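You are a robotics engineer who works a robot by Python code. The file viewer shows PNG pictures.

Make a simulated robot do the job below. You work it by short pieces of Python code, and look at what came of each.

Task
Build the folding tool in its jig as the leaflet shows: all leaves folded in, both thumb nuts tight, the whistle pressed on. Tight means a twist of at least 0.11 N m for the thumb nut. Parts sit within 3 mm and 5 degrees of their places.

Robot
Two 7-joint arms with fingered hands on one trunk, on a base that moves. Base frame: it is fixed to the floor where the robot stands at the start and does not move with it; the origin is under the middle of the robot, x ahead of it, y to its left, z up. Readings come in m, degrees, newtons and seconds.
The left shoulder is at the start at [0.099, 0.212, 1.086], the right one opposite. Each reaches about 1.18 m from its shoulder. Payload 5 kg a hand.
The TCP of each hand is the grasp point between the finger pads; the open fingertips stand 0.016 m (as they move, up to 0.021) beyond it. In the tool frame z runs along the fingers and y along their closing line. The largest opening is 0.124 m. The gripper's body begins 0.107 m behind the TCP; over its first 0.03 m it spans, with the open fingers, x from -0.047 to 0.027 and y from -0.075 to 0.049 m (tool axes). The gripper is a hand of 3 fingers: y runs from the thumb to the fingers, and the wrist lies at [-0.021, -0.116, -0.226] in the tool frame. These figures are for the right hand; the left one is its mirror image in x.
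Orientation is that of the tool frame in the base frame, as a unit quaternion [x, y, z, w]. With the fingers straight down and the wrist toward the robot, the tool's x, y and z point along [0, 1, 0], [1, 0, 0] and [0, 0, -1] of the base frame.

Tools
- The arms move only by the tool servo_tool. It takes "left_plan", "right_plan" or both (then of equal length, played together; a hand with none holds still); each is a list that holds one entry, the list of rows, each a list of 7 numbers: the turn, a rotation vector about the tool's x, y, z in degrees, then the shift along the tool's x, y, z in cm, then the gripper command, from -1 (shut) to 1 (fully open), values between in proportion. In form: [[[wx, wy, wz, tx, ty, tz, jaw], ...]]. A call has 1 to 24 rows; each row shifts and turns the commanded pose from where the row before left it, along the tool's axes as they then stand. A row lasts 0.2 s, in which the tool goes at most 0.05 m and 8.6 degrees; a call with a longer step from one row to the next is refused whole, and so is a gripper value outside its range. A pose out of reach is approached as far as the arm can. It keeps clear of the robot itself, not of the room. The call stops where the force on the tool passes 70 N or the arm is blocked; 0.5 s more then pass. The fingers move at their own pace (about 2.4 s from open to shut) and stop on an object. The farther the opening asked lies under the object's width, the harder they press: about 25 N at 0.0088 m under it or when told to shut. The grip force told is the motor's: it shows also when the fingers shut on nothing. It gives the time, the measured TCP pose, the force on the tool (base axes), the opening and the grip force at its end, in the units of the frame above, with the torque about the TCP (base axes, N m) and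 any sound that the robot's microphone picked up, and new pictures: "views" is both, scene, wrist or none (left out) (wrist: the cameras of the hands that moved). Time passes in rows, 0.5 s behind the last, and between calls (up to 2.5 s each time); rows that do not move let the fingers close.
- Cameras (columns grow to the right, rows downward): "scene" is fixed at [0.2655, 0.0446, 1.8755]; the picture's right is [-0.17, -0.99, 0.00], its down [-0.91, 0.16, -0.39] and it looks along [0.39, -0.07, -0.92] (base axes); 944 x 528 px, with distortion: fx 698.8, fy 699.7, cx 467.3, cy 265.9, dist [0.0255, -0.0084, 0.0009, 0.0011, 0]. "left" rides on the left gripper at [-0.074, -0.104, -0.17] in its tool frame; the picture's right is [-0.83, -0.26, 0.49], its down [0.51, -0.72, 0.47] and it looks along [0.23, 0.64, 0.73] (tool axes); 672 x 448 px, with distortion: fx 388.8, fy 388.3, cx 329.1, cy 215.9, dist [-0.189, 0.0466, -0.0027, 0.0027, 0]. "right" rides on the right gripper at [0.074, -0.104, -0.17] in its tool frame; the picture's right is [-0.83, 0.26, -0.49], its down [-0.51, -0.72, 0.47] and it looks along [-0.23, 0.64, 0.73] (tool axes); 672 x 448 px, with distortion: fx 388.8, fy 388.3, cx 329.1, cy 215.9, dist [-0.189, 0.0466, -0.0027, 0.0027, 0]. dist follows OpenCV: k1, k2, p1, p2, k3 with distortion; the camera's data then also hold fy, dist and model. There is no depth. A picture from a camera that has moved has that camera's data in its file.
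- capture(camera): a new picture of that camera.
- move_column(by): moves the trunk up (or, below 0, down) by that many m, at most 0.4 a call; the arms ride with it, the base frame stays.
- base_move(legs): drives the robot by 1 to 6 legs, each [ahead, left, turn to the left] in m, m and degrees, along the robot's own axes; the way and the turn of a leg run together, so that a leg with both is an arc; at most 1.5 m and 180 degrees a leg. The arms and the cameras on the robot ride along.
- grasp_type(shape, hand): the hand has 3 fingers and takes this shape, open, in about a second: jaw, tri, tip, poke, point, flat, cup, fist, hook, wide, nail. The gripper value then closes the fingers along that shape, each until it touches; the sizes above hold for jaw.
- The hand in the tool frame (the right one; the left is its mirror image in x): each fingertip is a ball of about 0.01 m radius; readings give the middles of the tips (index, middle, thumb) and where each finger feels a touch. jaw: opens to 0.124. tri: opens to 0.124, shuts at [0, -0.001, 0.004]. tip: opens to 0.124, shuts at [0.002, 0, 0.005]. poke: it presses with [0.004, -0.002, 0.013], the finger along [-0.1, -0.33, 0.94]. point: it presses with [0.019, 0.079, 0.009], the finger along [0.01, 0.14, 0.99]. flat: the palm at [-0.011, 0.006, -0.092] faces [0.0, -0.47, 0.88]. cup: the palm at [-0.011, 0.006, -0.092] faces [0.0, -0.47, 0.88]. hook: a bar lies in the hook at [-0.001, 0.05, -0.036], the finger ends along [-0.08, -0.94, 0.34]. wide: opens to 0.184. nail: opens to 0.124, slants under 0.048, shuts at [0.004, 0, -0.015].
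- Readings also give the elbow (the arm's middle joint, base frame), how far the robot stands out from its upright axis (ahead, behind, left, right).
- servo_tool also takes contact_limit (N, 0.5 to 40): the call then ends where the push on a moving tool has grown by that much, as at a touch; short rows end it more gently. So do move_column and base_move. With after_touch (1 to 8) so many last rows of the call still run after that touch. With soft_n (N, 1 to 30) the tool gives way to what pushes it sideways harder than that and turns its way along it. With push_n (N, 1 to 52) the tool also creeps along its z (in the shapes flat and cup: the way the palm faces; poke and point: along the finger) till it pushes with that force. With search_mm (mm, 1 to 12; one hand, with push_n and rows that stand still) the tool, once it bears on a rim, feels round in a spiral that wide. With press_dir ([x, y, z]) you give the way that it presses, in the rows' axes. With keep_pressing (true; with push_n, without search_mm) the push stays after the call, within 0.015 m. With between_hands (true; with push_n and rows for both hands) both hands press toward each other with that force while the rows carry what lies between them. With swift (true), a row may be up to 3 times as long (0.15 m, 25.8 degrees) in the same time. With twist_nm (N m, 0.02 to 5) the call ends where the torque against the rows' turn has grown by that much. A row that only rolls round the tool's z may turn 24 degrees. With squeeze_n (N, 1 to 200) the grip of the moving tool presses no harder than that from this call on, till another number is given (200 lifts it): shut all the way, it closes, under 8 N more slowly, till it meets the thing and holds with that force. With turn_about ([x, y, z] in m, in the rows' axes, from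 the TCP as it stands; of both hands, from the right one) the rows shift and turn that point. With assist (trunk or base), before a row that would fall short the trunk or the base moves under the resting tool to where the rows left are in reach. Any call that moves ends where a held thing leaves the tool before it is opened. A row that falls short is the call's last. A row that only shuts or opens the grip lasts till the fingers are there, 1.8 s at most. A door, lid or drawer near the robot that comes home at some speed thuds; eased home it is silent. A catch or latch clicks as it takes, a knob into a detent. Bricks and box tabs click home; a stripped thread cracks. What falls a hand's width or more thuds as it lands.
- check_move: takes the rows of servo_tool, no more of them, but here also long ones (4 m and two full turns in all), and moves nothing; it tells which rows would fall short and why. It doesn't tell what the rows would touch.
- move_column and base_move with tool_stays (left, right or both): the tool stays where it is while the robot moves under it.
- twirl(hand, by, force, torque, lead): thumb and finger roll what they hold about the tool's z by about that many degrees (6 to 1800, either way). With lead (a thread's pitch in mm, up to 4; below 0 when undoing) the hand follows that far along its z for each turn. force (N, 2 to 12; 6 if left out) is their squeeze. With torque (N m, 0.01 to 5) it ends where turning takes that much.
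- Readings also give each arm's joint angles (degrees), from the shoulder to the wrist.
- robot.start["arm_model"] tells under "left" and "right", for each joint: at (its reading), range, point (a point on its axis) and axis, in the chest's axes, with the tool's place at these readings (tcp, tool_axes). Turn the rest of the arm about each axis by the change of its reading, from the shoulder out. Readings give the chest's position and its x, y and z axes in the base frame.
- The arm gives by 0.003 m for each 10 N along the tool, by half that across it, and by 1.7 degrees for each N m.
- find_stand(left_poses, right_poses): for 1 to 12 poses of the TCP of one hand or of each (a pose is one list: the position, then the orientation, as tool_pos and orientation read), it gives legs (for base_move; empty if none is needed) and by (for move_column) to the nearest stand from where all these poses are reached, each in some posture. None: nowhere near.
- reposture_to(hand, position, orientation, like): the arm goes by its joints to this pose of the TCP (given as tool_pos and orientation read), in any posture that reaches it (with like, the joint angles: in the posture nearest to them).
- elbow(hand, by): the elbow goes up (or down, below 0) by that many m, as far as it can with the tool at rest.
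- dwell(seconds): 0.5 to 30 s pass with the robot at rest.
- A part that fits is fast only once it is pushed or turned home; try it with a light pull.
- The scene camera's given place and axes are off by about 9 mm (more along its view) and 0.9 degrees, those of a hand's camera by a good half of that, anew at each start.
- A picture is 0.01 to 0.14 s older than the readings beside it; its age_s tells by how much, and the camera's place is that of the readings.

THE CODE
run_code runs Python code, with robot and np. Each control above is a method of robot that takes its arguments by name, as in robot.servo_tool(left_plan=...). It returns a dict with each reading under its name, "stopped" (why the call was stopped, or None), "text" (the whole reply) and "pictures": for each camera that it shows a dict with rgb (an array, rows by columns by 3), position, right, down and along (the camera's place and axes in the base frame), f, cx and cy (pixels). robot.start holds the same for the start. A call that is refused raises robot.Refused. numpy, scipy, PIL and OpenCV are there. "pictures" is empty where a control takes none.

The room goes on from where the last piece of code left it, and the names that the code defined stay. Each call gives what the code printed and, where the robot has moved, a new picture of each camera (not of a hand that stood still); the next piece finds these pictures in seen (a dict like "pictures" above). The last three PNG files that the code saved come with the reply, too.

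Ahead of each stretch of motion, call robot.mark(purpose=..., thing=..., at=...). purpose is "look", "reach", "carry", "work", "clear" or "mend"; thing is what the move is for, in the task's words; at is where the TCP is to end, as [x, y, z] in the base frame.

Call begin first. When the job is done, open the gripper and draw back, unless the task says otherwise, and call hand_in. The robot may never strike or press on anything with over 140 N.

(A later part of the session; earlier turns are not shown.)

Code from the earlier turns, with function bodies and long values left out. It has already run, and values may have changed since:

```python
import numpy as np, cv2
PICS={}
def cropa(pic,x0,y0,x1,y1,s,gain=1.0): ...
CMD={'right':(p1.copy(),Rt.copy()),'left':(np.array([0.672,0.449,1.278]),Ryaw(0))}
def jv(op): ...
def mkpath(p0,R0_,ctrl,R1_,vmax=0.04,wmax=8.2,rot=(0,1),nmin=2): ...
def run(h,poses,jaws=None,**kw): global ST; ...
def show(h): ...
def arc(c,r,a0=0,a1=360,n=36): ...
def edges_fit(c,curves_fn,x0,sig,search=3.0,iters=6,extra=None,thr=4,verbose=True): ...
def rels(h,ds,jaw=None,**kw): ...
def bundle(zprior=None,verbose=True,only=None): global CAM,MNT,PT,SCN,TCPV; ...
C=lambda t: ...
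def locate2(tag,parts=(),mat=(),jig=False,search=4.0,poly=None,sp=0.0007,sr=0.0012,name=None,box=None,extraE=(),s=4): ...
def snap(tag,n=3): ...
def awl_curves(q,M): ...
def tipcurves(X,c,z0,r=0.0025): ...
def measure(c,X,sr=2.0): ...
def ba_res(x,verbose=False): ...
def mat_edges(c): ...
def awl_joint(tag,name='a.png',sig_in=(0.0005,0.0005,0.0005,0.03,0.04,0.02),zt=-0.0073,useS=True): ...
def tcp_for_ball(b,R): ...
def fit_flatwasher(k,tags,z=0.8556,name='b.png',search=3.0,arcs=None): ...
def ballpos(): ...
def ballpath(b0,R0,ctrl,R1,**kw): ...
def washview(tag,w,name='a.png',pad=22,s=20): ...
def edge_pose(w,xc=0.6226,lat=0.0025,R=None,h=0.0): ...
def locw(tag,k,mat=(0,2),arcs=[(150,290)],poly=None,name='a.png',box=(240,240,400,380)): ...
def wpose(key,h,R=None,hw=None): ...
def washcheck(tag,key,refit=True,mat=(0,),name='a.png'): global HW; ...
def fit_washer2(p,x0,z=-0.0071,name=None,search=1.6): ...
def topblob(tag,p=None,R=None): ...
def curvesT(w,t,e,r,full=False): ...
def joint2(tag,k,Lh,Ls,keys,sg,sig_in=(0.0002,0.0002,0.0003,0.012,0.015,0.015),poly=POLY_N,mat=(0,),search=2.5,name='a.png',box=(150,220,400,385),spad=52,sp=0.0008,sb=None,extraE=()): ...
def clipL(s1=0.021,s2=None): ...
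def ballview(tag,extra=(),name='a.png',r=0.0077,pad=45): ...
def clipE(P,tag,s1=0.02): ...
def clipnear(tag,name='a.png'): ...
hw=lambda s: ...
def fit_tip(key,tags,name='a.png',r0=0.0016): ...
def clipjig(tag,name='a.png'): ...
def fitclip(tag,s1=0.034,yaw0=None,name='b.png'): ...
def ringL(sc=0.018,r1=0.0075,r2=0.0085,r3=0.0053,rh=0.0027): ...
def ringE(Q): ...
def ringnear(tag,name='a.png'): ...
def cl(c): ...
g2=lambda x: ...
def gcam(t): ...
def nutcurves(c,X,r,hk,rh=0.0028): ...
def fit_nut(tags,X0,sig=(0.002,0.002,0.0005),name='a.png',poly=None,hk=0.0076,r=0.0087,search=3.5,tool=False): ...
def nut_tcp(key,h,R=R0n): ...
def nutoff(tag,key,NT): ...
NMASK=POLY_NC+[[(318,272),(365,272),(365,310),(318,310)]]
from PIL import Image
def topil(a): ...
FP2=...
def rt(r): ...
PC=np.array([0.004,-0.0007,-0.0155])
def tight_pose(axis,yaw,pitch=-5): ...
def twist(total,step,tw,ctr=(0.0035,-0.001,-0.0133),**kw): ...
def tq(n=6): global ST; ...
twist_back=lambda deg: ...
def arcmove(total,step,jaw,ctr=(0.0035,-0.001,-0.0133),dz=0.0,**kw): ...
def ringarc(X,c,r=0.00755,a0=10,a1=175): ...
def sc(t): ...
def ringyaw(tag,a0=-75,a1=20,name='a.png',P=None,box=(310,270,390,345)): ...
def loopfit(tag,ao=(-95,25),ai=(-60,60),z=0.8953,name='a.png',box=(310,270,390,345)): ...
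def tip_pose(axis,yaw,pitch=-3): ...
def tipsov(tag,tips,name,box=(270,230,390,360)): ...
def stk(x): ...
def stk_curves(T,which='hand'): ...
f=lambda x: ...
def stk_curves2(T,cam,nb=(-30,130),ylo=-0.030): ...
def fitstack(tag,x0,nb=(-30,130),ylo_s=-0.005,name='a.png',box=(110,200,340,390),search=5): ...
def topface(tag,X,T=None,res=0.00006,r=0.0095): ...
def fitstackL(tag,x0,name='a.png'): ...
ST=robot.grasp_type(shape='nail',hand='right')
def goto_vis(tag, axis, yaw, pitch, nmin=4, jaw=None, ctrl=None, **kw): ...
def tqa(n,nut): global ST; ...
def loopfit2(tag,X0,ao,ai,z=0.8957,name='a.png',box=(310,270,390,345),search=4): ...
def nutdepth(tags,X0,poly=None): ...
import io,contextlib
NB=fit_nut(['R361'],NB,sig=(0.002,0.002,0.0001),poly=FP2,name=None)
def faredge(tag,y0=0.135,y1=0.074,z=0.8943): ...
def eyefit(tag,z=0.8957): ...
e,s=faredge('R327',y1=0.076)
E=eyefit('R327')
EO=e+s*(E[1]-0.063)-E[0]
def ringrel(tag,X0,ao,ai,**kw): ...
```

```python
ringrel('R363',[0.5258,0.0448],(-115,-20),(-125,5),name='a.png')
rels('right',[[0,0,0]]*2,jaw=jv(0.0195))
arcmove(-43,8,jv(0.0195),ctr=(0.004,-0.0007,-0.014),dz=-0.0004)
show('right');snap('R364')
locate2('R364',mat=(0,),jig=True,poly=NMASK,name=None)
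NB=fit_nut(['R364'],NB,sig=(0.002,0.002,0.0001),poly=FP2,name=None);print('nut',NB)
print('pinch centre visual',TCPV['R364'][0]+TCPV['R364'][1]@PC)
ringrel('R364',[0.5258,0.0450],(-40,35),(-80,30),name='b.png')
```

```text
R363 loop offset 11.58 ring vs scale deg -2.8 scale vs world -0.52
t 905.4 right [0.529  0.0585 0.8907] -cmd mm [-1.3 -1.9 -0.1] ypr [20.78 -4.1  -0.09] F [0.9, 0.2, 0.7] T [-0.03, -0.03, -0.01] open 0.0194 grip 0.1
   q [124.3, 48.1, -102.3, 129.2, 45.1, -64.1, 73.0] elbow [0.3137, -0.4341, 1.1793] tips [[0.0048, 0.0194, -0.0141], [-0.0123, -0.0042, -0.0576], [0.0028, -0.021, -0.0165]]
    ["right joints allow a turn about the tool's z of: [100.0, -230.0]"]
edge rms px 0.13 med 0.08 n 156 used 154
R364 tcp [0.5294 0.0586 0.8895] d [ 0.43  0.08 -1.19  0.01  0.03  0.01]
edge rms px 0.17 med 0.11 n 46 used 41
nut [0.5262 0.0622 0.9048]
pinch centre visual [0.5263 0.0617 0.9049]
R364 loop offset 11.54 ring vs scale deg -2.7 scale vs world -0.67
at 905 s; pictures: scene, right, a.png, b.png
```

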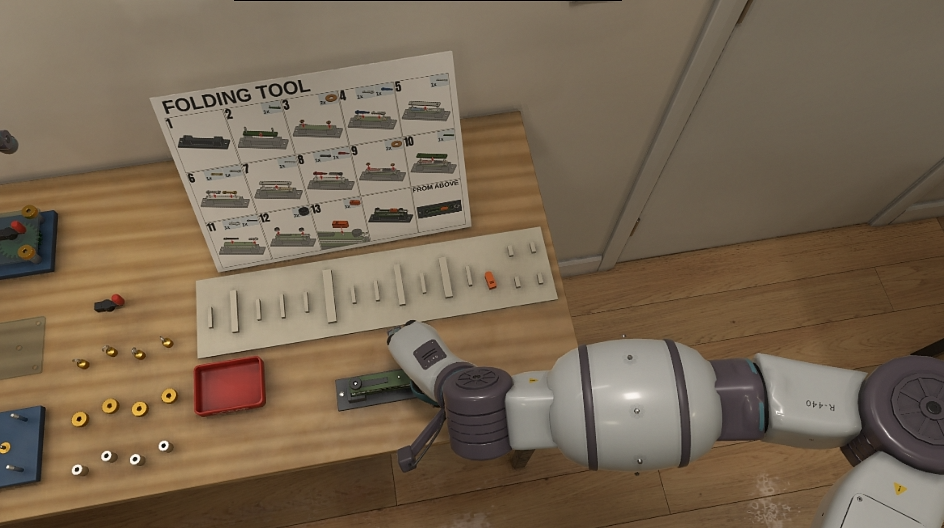

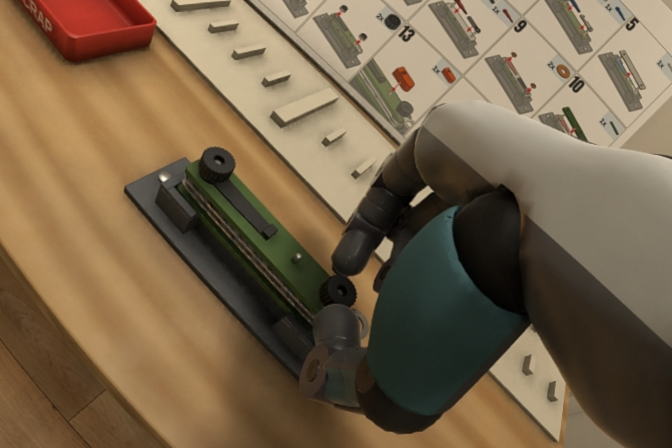

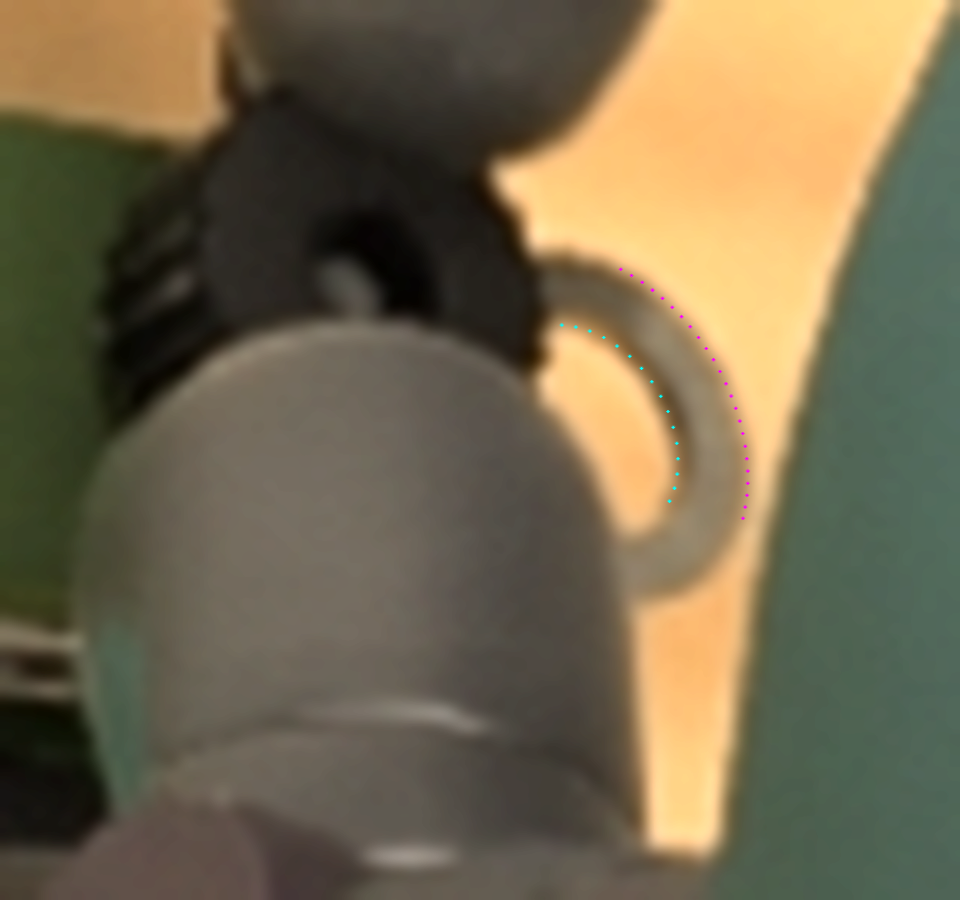

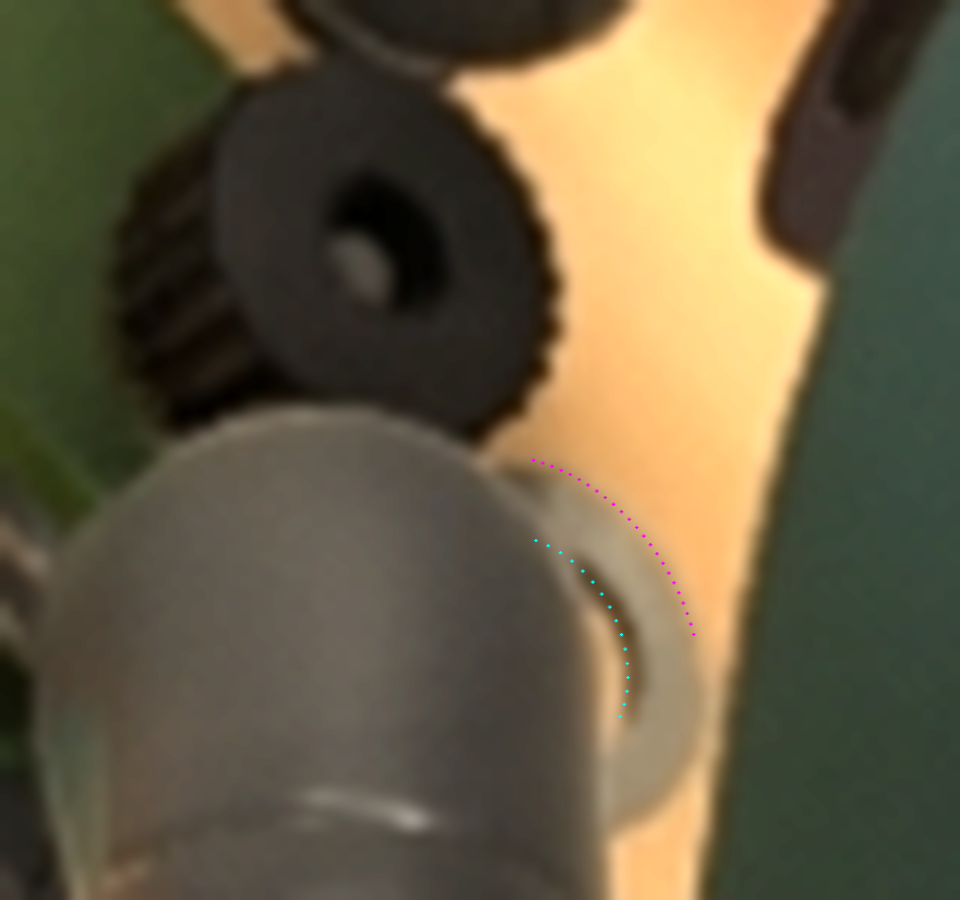

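```python
robot.mark(purpose='mend',thing='ring',at=[0.5305,0.0405,0.880])
tp,tR=TCPV['R364'];p0=CMD['right'][0]
pt,Rr=tight_pose([0.5272,0.0440,0.8957],0,-4);pe=p0+(pt-tp)
pm=pe+[0,0,0.0095]
ps=mkpath(p0,CMD['right'][1],[p0+[0,-0.006,0.003],pm+[0,-0.001,0.003],pm+[0,0,0.0],pe],Rr,0.005,6,(0,0.55))
print(np.array([p for p,_ in ps])-p0)
rels('right',[[0,0,0.0005]],jaw=jv(0.027)) if False else None
run('right',ps,jv(0.027),contact_limit=2.5)
show('right');snap('R365')
locate2('R365',mat=(0,),jig=True,poly=NMASK,name=None)
tp,tR=TCPV['R365'];print('thumb',tp+tR@np.array(ST['right_fingertips'][2]),'index',tp+tR@np.array(ST['right_fingertips'][0]))
ringrel('R365',[0.5253,0.0450],(-120,15),(-120,40),name='b.png',box=(290,245,390,335))
```

```text
[[ 0.      0.      0.    ]
 [-0.     -0.0007  0.0003]
 [-0.     -0.0028  0.001 ]
 [-0.0001 -0.0064  0.0018]
 [-0.0002 -0.0111  0.0021]
 [-0.0003 -0.0156  0.0011]
 [-0.0004 -0.0183 -0.0025]
 [-0.0004 -0.0186 -0.0062]
 [-0.0004 -0.0186 -0.0085]
 [-0.0004 -0.0186 -0.0092]]
t 907.4 right [0.5293 0.0405 0.8803] -cmd mm [-0.5 -1.4 -1.2] ypr [ 0.08 -3.97 -0.08] F [0.4, -0.3, -0.5] T [0.0, 0.03, 0.0] open 0.0275 grip 0.0
   q [123.2, 44.9, -102.1, 130.3, 42.0, -80.4, 92.7] elbow [0.3322, -0.4149, 1.1737] tips [[0.0045, 0.0232, -0.0141], [-0.0123, -0.0042, -0.0576], [0.0029, -0.0236, -0.017]]
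    ["right joints allow a turn about the tool's z of: [80.0, -250.0]"]
edge rms px 0.13 med 0.08 n 180 used 178
R365 tcp [0.5291 0.0403 0.8794] d [-0.17 -0.19 -0.9   0.02  0.08 -0.01]
thumb [0.5044 0.0432 0.8948] index [0.5513 0.0449 0.895 ]
R365 loop offset 11.7 ring vs scale deg -3.2 scale vs world -0.65
at 907 s; pictures: scene, right, b.png
```

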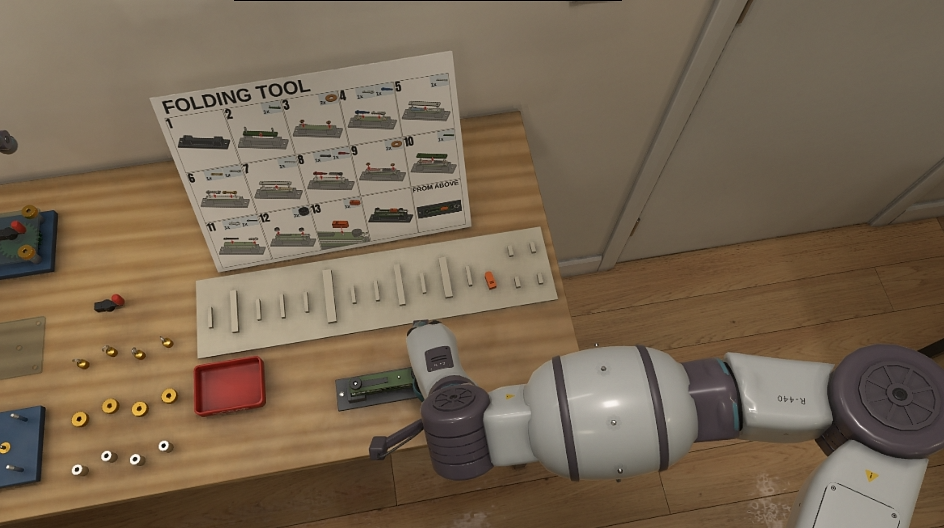

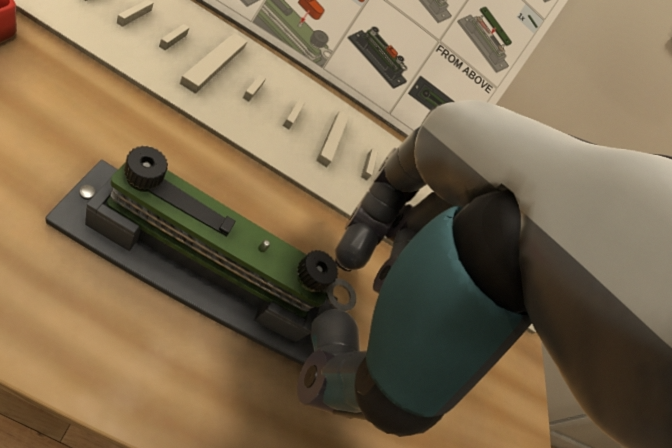

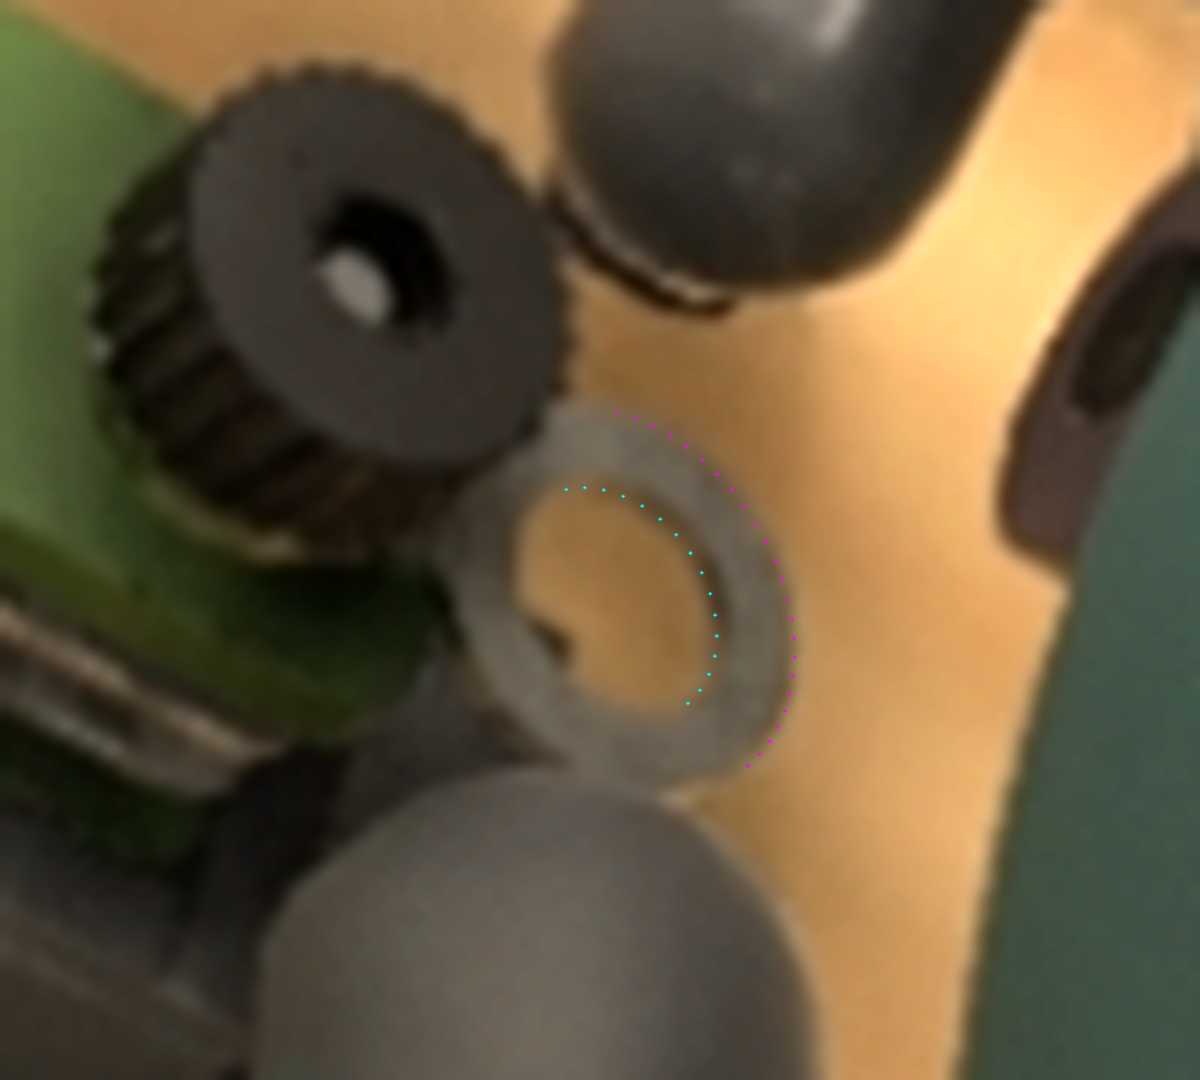

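```python
rels('right',[[0.001,0.0002,0.0001],[0.002,0.0004,0.0002],[0.0028,0.0005,0.0003],[0.0035,0.0005,0.0003]],jaw=jv(0.027),contact_limit=1.5)
show('right');snap('R366')
locate2('R366',mat=(0,),jig=True,poly=NMASK,name=None)
tp,tR=TCPV['R366'];print('thumb',tp+tR@np.array(ST['right_fingertips'][2]))
ringrel('R366',[0.5255,0.0448],(-95,15),(-110,40),name='b.png',box=(290,245,390,335))
```

```text
t 908.5 right [0.533  0.0412 0.8811] -cmd mm [-0.3 -1.2 -0.7] ypr [ 0.08 -3.81 -0.08] F [-0.8, 1.2, -0.3] T [-0.01, -0.02, -0.01] open 0.0272 grip 0.1
   q [123.2, 44.8, -101.9, 129.7, 42.3, -80.1, 92.3] elbow [0.3311, -0.4111, 1.1699] tips [[0.0045, 0.0232, -0.0141], [-0.0123, -0.0042, -0.0576], [0.0029, -0.0236, -0.017]]
    ['right_touch: [-, -, [0.002, -0.0142, -0.015]]', "right joints allow a turn about the tool's z of: [80.0, -250.0]"]
edge rms px 0.12 med 0.07 n 184 used 179
R366 tcp [0.5331 0.0406 0.8806] d [ 0.06 -0.6  -0.5   0.02  0.   -0.  ]
thumb [0.5084 0.0435 0.896 ]
R366 loop offset 11.54 ring vs scale deg -2.7 scale vs world -0.26
at 909 s; pictures: scene, right, b.png
```

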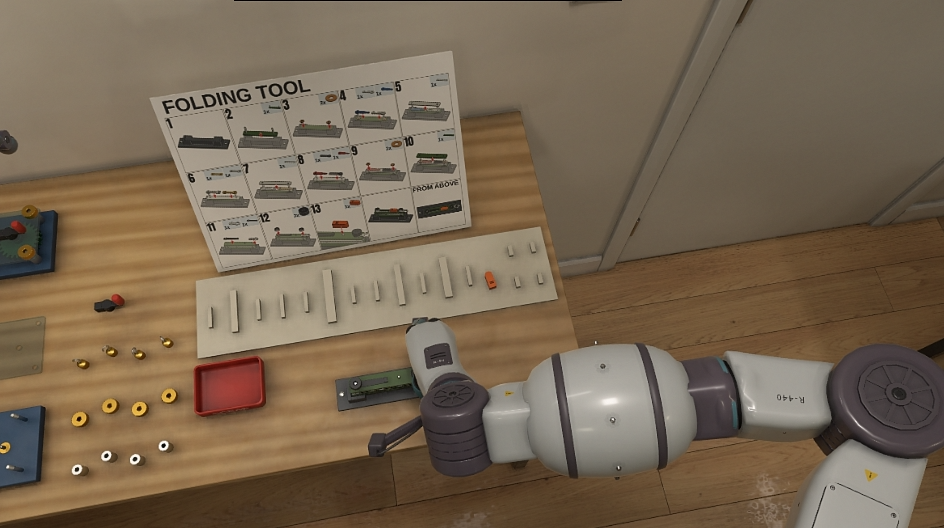

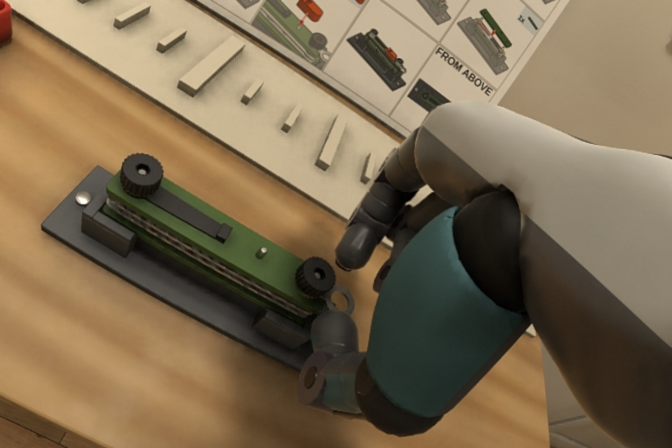

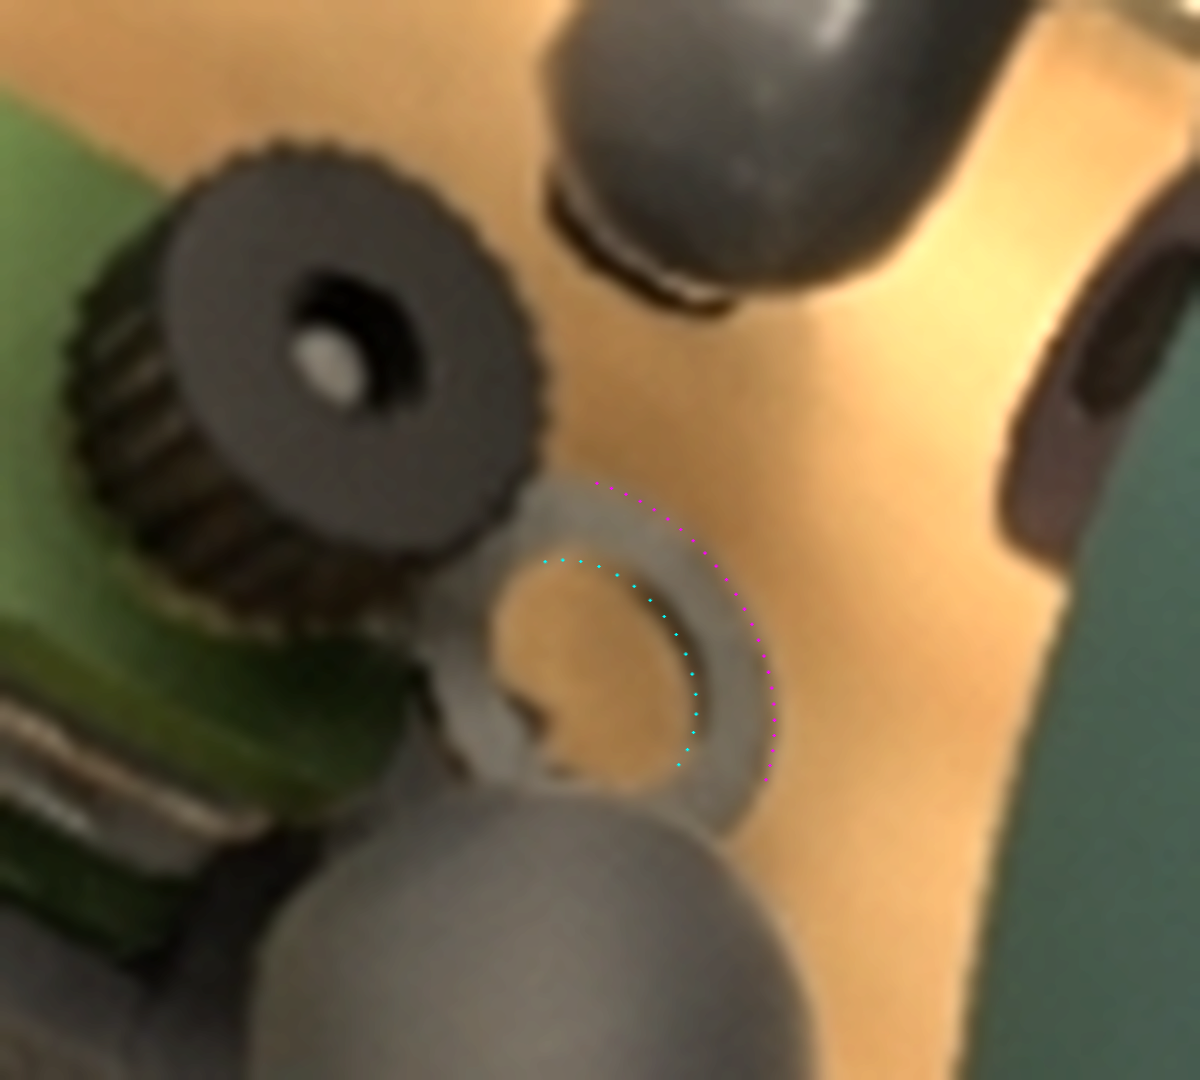

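```python
rels('right',[[0.0005,0,0],[0.0009,0,0]],jaw=jv(0.027),contact_limit=1.5)
show('right');snap('R367')
locate2('R367',mat=(0,),jig=True,poly=NMASK,name=None)
tp,tR=TCPV['R367'];print('thumb',tp+tR@np.array(ST['right_fingertips'][2]))
ringrel('R367',[0.5262,0.0448],(-95,15),(-110,40),name='b.png',box=(290,245,390,335))
for t in ['R365','R366','R367']:
    print(t,fit_nut([t],[0.5265,0.0625,0.9048],sig=(0.002,0.002,0.0001),name=None),fit_nut([t],[0.5265,0.1527,0.9048],sig=(0.002,0.002,0.0001),name=None))
```

```text
t 909.2 right [0.5336 0.041  0.8811] -cmd mm [-0.6 -1.4 -0.7] ypr [ 0.08 -3.89 -0.  ] F [-0.4, -0.7, 1.1] T [-0.04, 0.01, -0.01] open 0.0281 grip 0.1
   q [123.2, 44.8, -101.8, 129.8, 42.4, -80.2, 92.3] elbow [0.3334, -0.4099, 1.1714] tips [[0.0045, 0.0232, -0.0141], [-0.0123, -0.0042, -0.0576], [0.0024, -0.0249, -0.0172]]
    ["right joints allow a turn about the tool's z of: [80.0, -250.0]"]
edge rms px 0.11 med 0.06 n 185 used 177
R367 tcp [0.5331 0.0406 0.8815] d [-0.49 -0.43  0.41 -0.    0.01  0.02]
thumb [0.5071 0.0429 0.897 ]
R367 loop offset 11.76 ring vs scale deg -3.4 scale vs world -0.26
edge rms px 0.22 med 0.15 n 60 used 55
edge rms px 0.22 med 0.16 n 60 used 56
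R365 [0.5261 0.0625 0.9048] [0.5266 0.1525 0.9048]
edge rms px 0.19 med 0.12 n 60 used 58
edge rms px 0.22 med 0.19 n 60 used 57
R366 [0.5269 0.0624 0.9048] [0.5269 0.1525 0.9048]
edge rms px 0.22 med 0.14 n 60 used 58
edge rms px 0.23 med 0.16 n 60 used 57
R367 [0.5266 0.0625 0.9048] [0.5266 0.1525 0.9048]
at 909 s; pictures: scene, b.png
```

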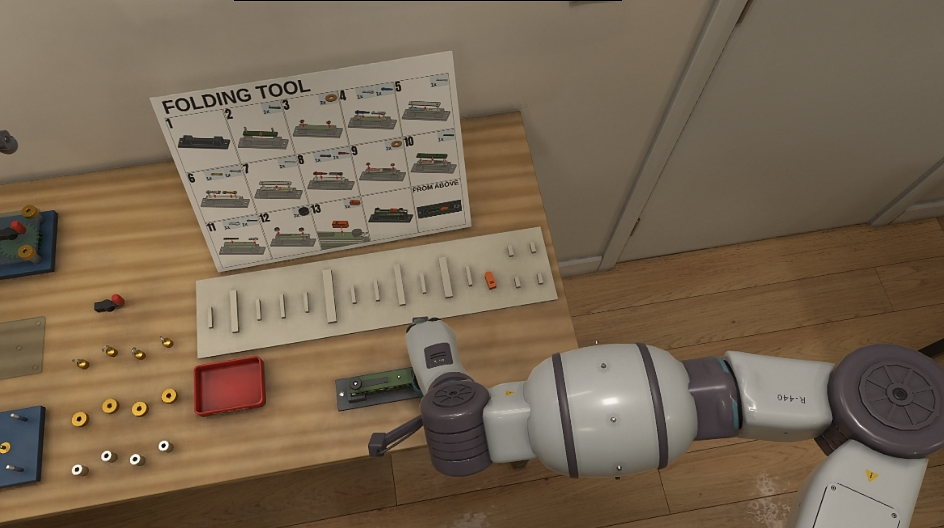

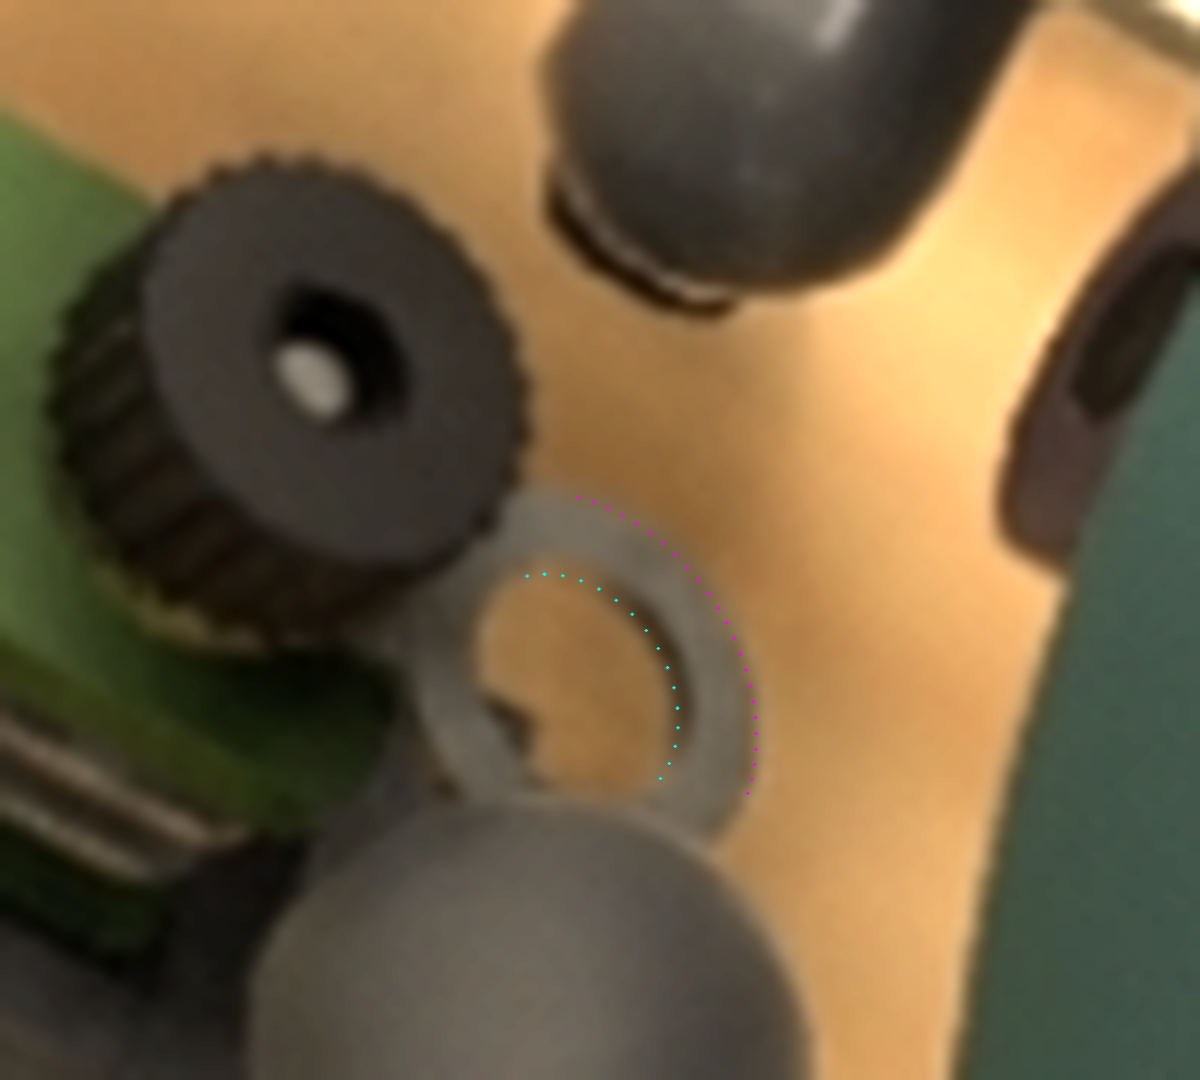

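```python
rels('right',[[-0.0003,0.0005,0.002],[0.0003,0.001,0.004],[0.0012,0.001,0.0042],[0.002,0.001,0.004],[0.0028,0.001,0.0038]],jaw=jv(0.027),contact_limit=3)
show('right');snap('R368')
locate2('R368',mat=(0,),jig=True,poly=NMASK,name=None)
tp,tR=TCPV['R368'];print('thumb',tp+tR@np.array(ST['right_fingertips'][2]))
ringrel('R368',[0.5262,0.0448],(-75,15),(-70,40),name='b.png',box=(290,245,390,335))
print(fit_nut(['R368'],[0.5265,0.0625,0.9048],sig=(0.002,0.002,0.0001),name=None),fit_nut(['R368'],[0.5265,0.1527,0.9048],sig=(0.002,0.002,0.0001),name=None))
```

```text
t 910.7 right [0.5368 0.0414 0.8853] -cmd mm [-0.2 -2.  -0.3] ypr [ 0.17 -3.89 -0.17] F [0.5, -0.5, -0.2] T [-0.02, -0.02, -0.02] open 0.0281 grip 0.1
   q [123.4, 44.7, -101.4, 129.4, 42.9, -80.2, 91.8] elbow [0.3323, -0.4108, 1.1736] tips [[0.0045, 0.0232, -0.0141], [-0.0123, -0.0042, -0.0576], [0.0018, -0.026, -0.0155]]
    ["right joints allow a turn about the tool's z of: [80.0, -250.0]"]
edge rms px 0.11 med 0.08 n 185 used 181
R368 tcp [0.5361 0.0413 0.8855] d [-0.69 -0.05  0.18  0.1   0.03 -0.05]
thumb [0.5091 0.0431 0.8992]
R368 loop offset 11.9 ring vs scale deg -3.8 scale vs world 0.37
edge rms px 0.20 med 0.12 n 60 used 58
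edge rms px 0.25 med 0.19 n 60 used 57
[0.5267 0.0627 0.9048] [0.5261 0.1528 0.9048]
at 912 s; pictures: scene, right, b.png
```

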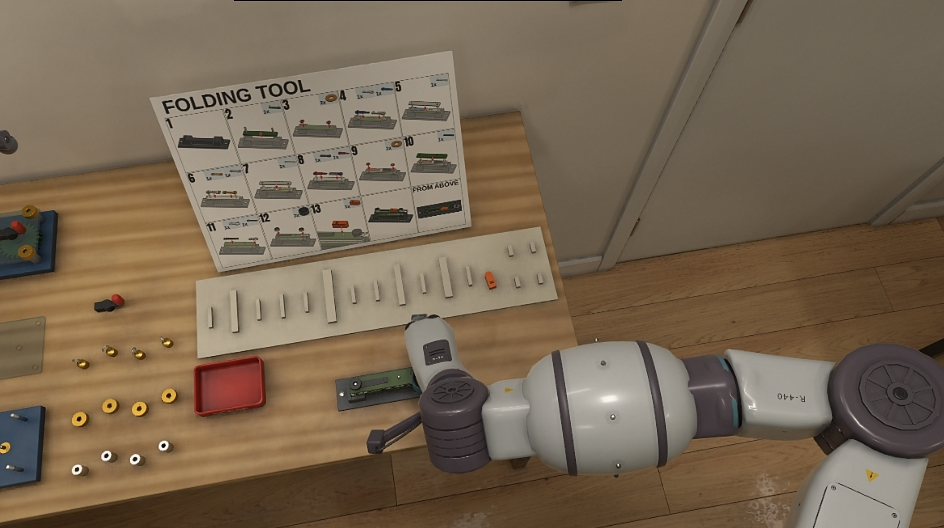

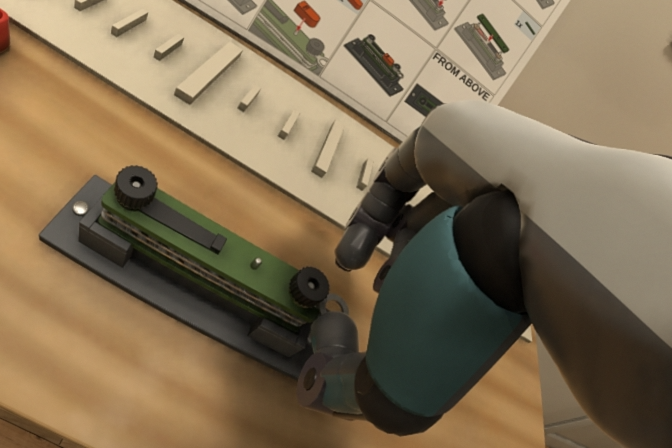

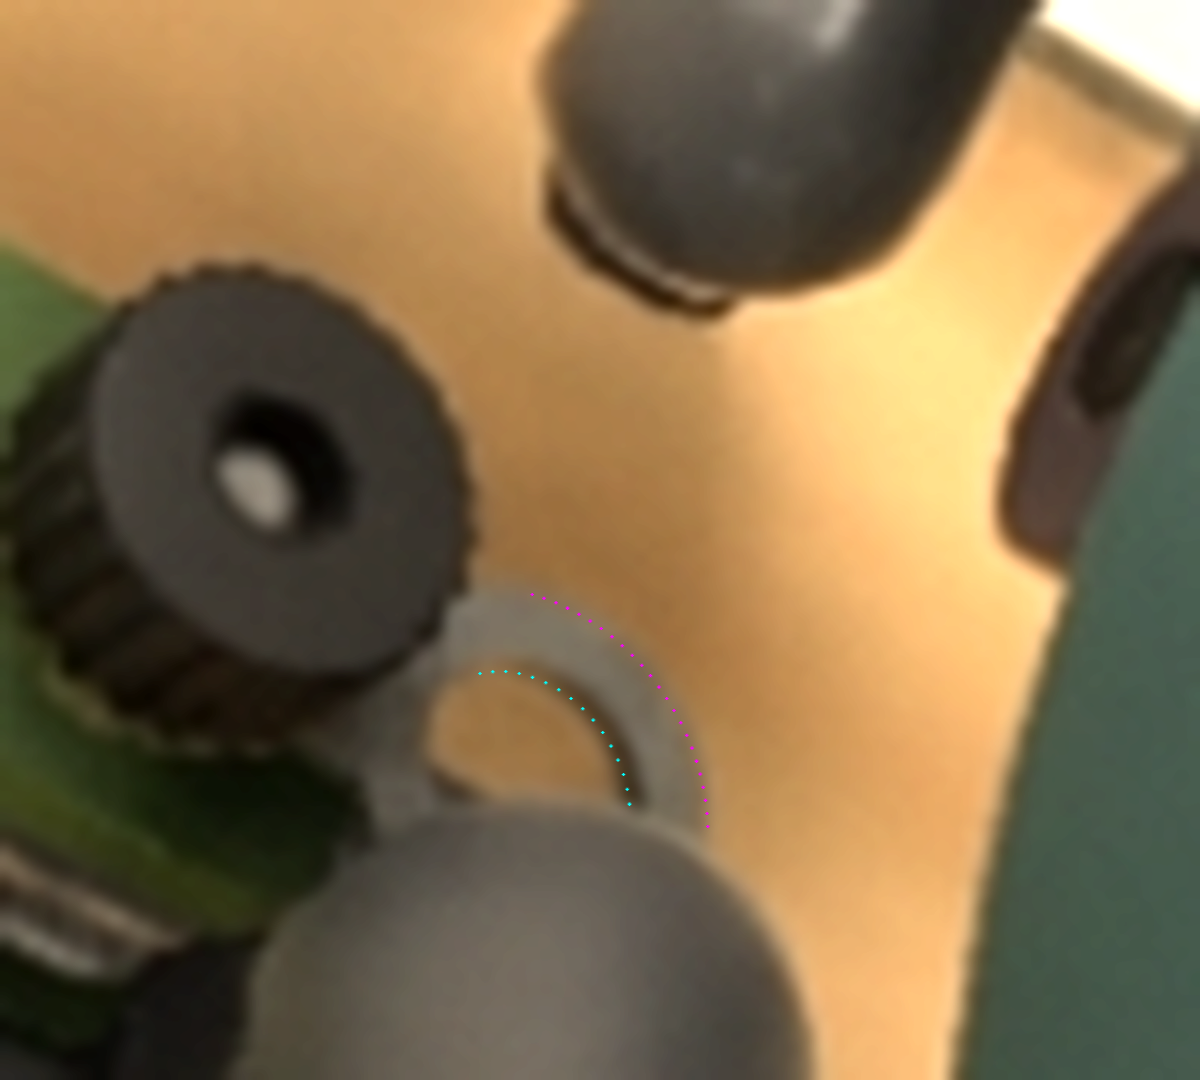

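```python
rels('right',[[0.0006,0.0003,0],[0.0012,0.0005,-0.0001],[0.0018,0.0005,-0.0003]],jaw=jv(0.027),contact_limit=3)
show('right');snap('R369')
locate2('R369',mat=(0,),jig=True,poly=NMASK,name=None)
tp,tR=TCPV['R369'];print('thumb',tp+tR@np.array(ST['right_fingertips'][2]))
ringrel('R369',[0.5266,0.0448],(-70,15),(-55,40),name='b.png',box=(290,245,390,335))
print(fit_nut(['R369'],[0.5265,0.0625,0.9048],sig=(0.002,0.002,0.0001),name=None),fit_nut(['R369'],[0.5265,0.1527,0.9048],sig=(0.002,0.002,0.0001),name=None))
```

```text
t 913.9 right [0.538  0.0421 0.8855] -cmd mm [-0.8 -1.8  0.2] ypr [ 0.16 -3.81 -0.09] F [-0.1, -0.4, 0.7] T [-0.02, -0.03, 0.05] open 0.028 grip 0.1
   q [123.3, 44.6, -101.4, 129.1, 42.9, -80.1, 91.7] elbow [0.3316, -0.4138, 1.1742] tips [[0.0045, 0.0232, -0.0141], [-0.0123, -0.0042, -0.0576], [0.0039, -0.0253, -0.0155]]
    ['right_touch: [-, -, [0.008, -0.0179, -0.0082]]', "right joints allow a turn about the tool's z of: [80.0, -250.0]"]
edge rms px 0.10 med 0.07 n 184 used 174
R369 tcp [0.5377 0.0417 0.885 ] d [-0.3  -0.43 -0.46  0.03 -0.01 -0.03]
thumb [0.5114 0.0455 0.8988]
R369 loop offset 11.33 ring vs scale deg -2.0 scale vs world 0.57
edge rms px 0.21 med 0.14 n 60 used 59
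edge rms px 0.24 med 0.17 n 60 used 58
[0.5267 0.063  0.9048] [0.5261 0.1531 0.9048]
at 915 s; pictures: scene, b.png
```

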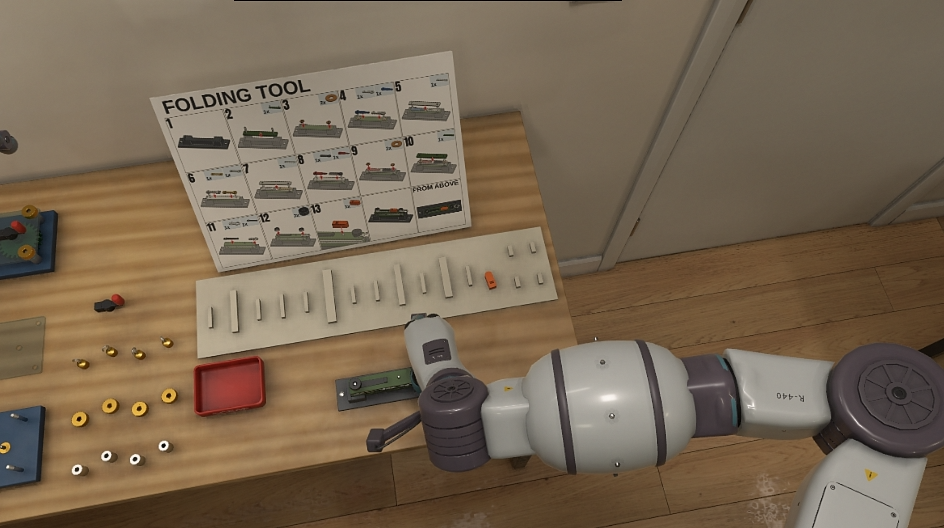

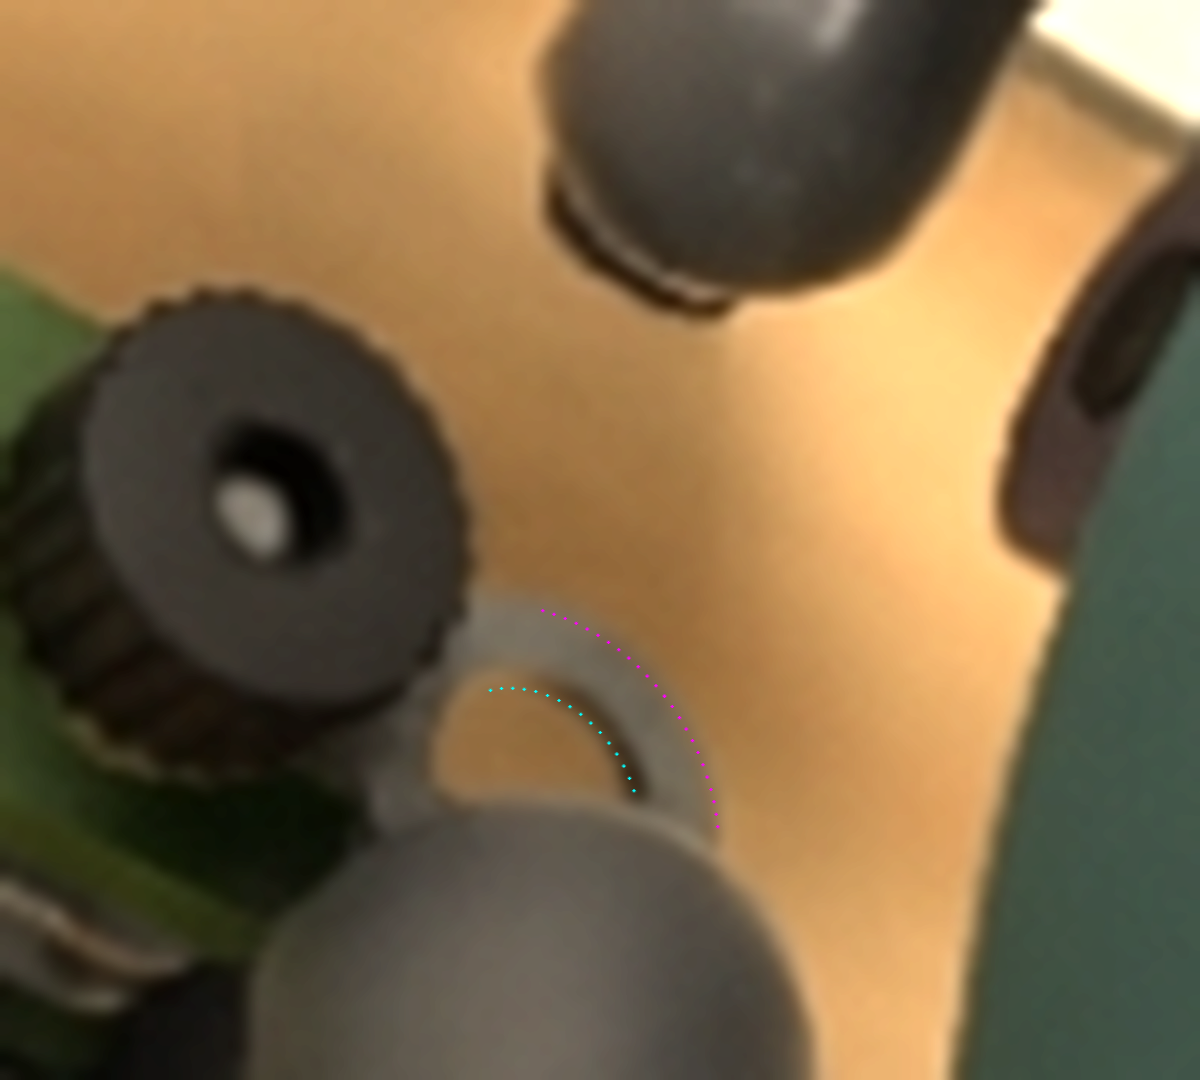

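```python
rels('right',[[0.0005,0,0],[0.0009,0,-0.0001]],jaw=jv(0.027),contact_limit=3)
show('right');snap('R370')
locate2('R370',mat=(0,),jig=True,poly=NMASK,name=None)
tp,tR=TCPV['R370'];print('thumb',tp+tR@np.array(ST['right_fingertips'][2]))
ringrel('R370',[0.5272,0.0450],(-65,15),(-50,40),name='b.png',box=(290,245,390,335))
print(fit_nut(['R370'],[0.5265,0.0625,0.9048],sig=(0.002,0.002,0.0001),name=None),fit_nut(['R370'],[0.5265,0.1527,0.9048],sig=(0.002,0.002,0.0001),name=None))
```

```text
t 918.3 right [0.5385 0.0421 0.8851] -cmd mm [-1.2 -1.8 -0.1] ypr [ 0.25 -3.97 -0.09] F [-0.6, -0.2, 1.4] T [0.04, -0.04, -0.01] open 0.0281 grip 0.1
   q [123.3, 44.6, -101.4, 129.0, 42.8, -80.0, 91.7] elbow [0.3318, -0.41, 1.1745] tips [[0.0045, 0.0232, -0.0141], [-0.0123, -0.0042, -0.0576], [0.002, -0.0246, -0.0158]]
    ["right joints allow a turn about the tool's z of: [80.0, -250.0]"]
edge rms px 0.11 med 0.08 n 181 used 174
R370 tcp [0.5384 0.0416 0.8844] d [-0.15 -0.52 -0.74  0.06  0.07 -0.09]
thumb [0.5127 0.0435 0.8984]
R370 loop offset 10.93 ring vs scale deg -0.7 scale vs world 0.65
edge rms px 0.20 med 0.14 n 60 used 59
edge rms px 0.24 med 0.17 n 60 used 57
[0.5267 0.0631 0.9048] [0.5261 0.1532 0.9048]
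at 919 s; pictures: scene, b.png
```

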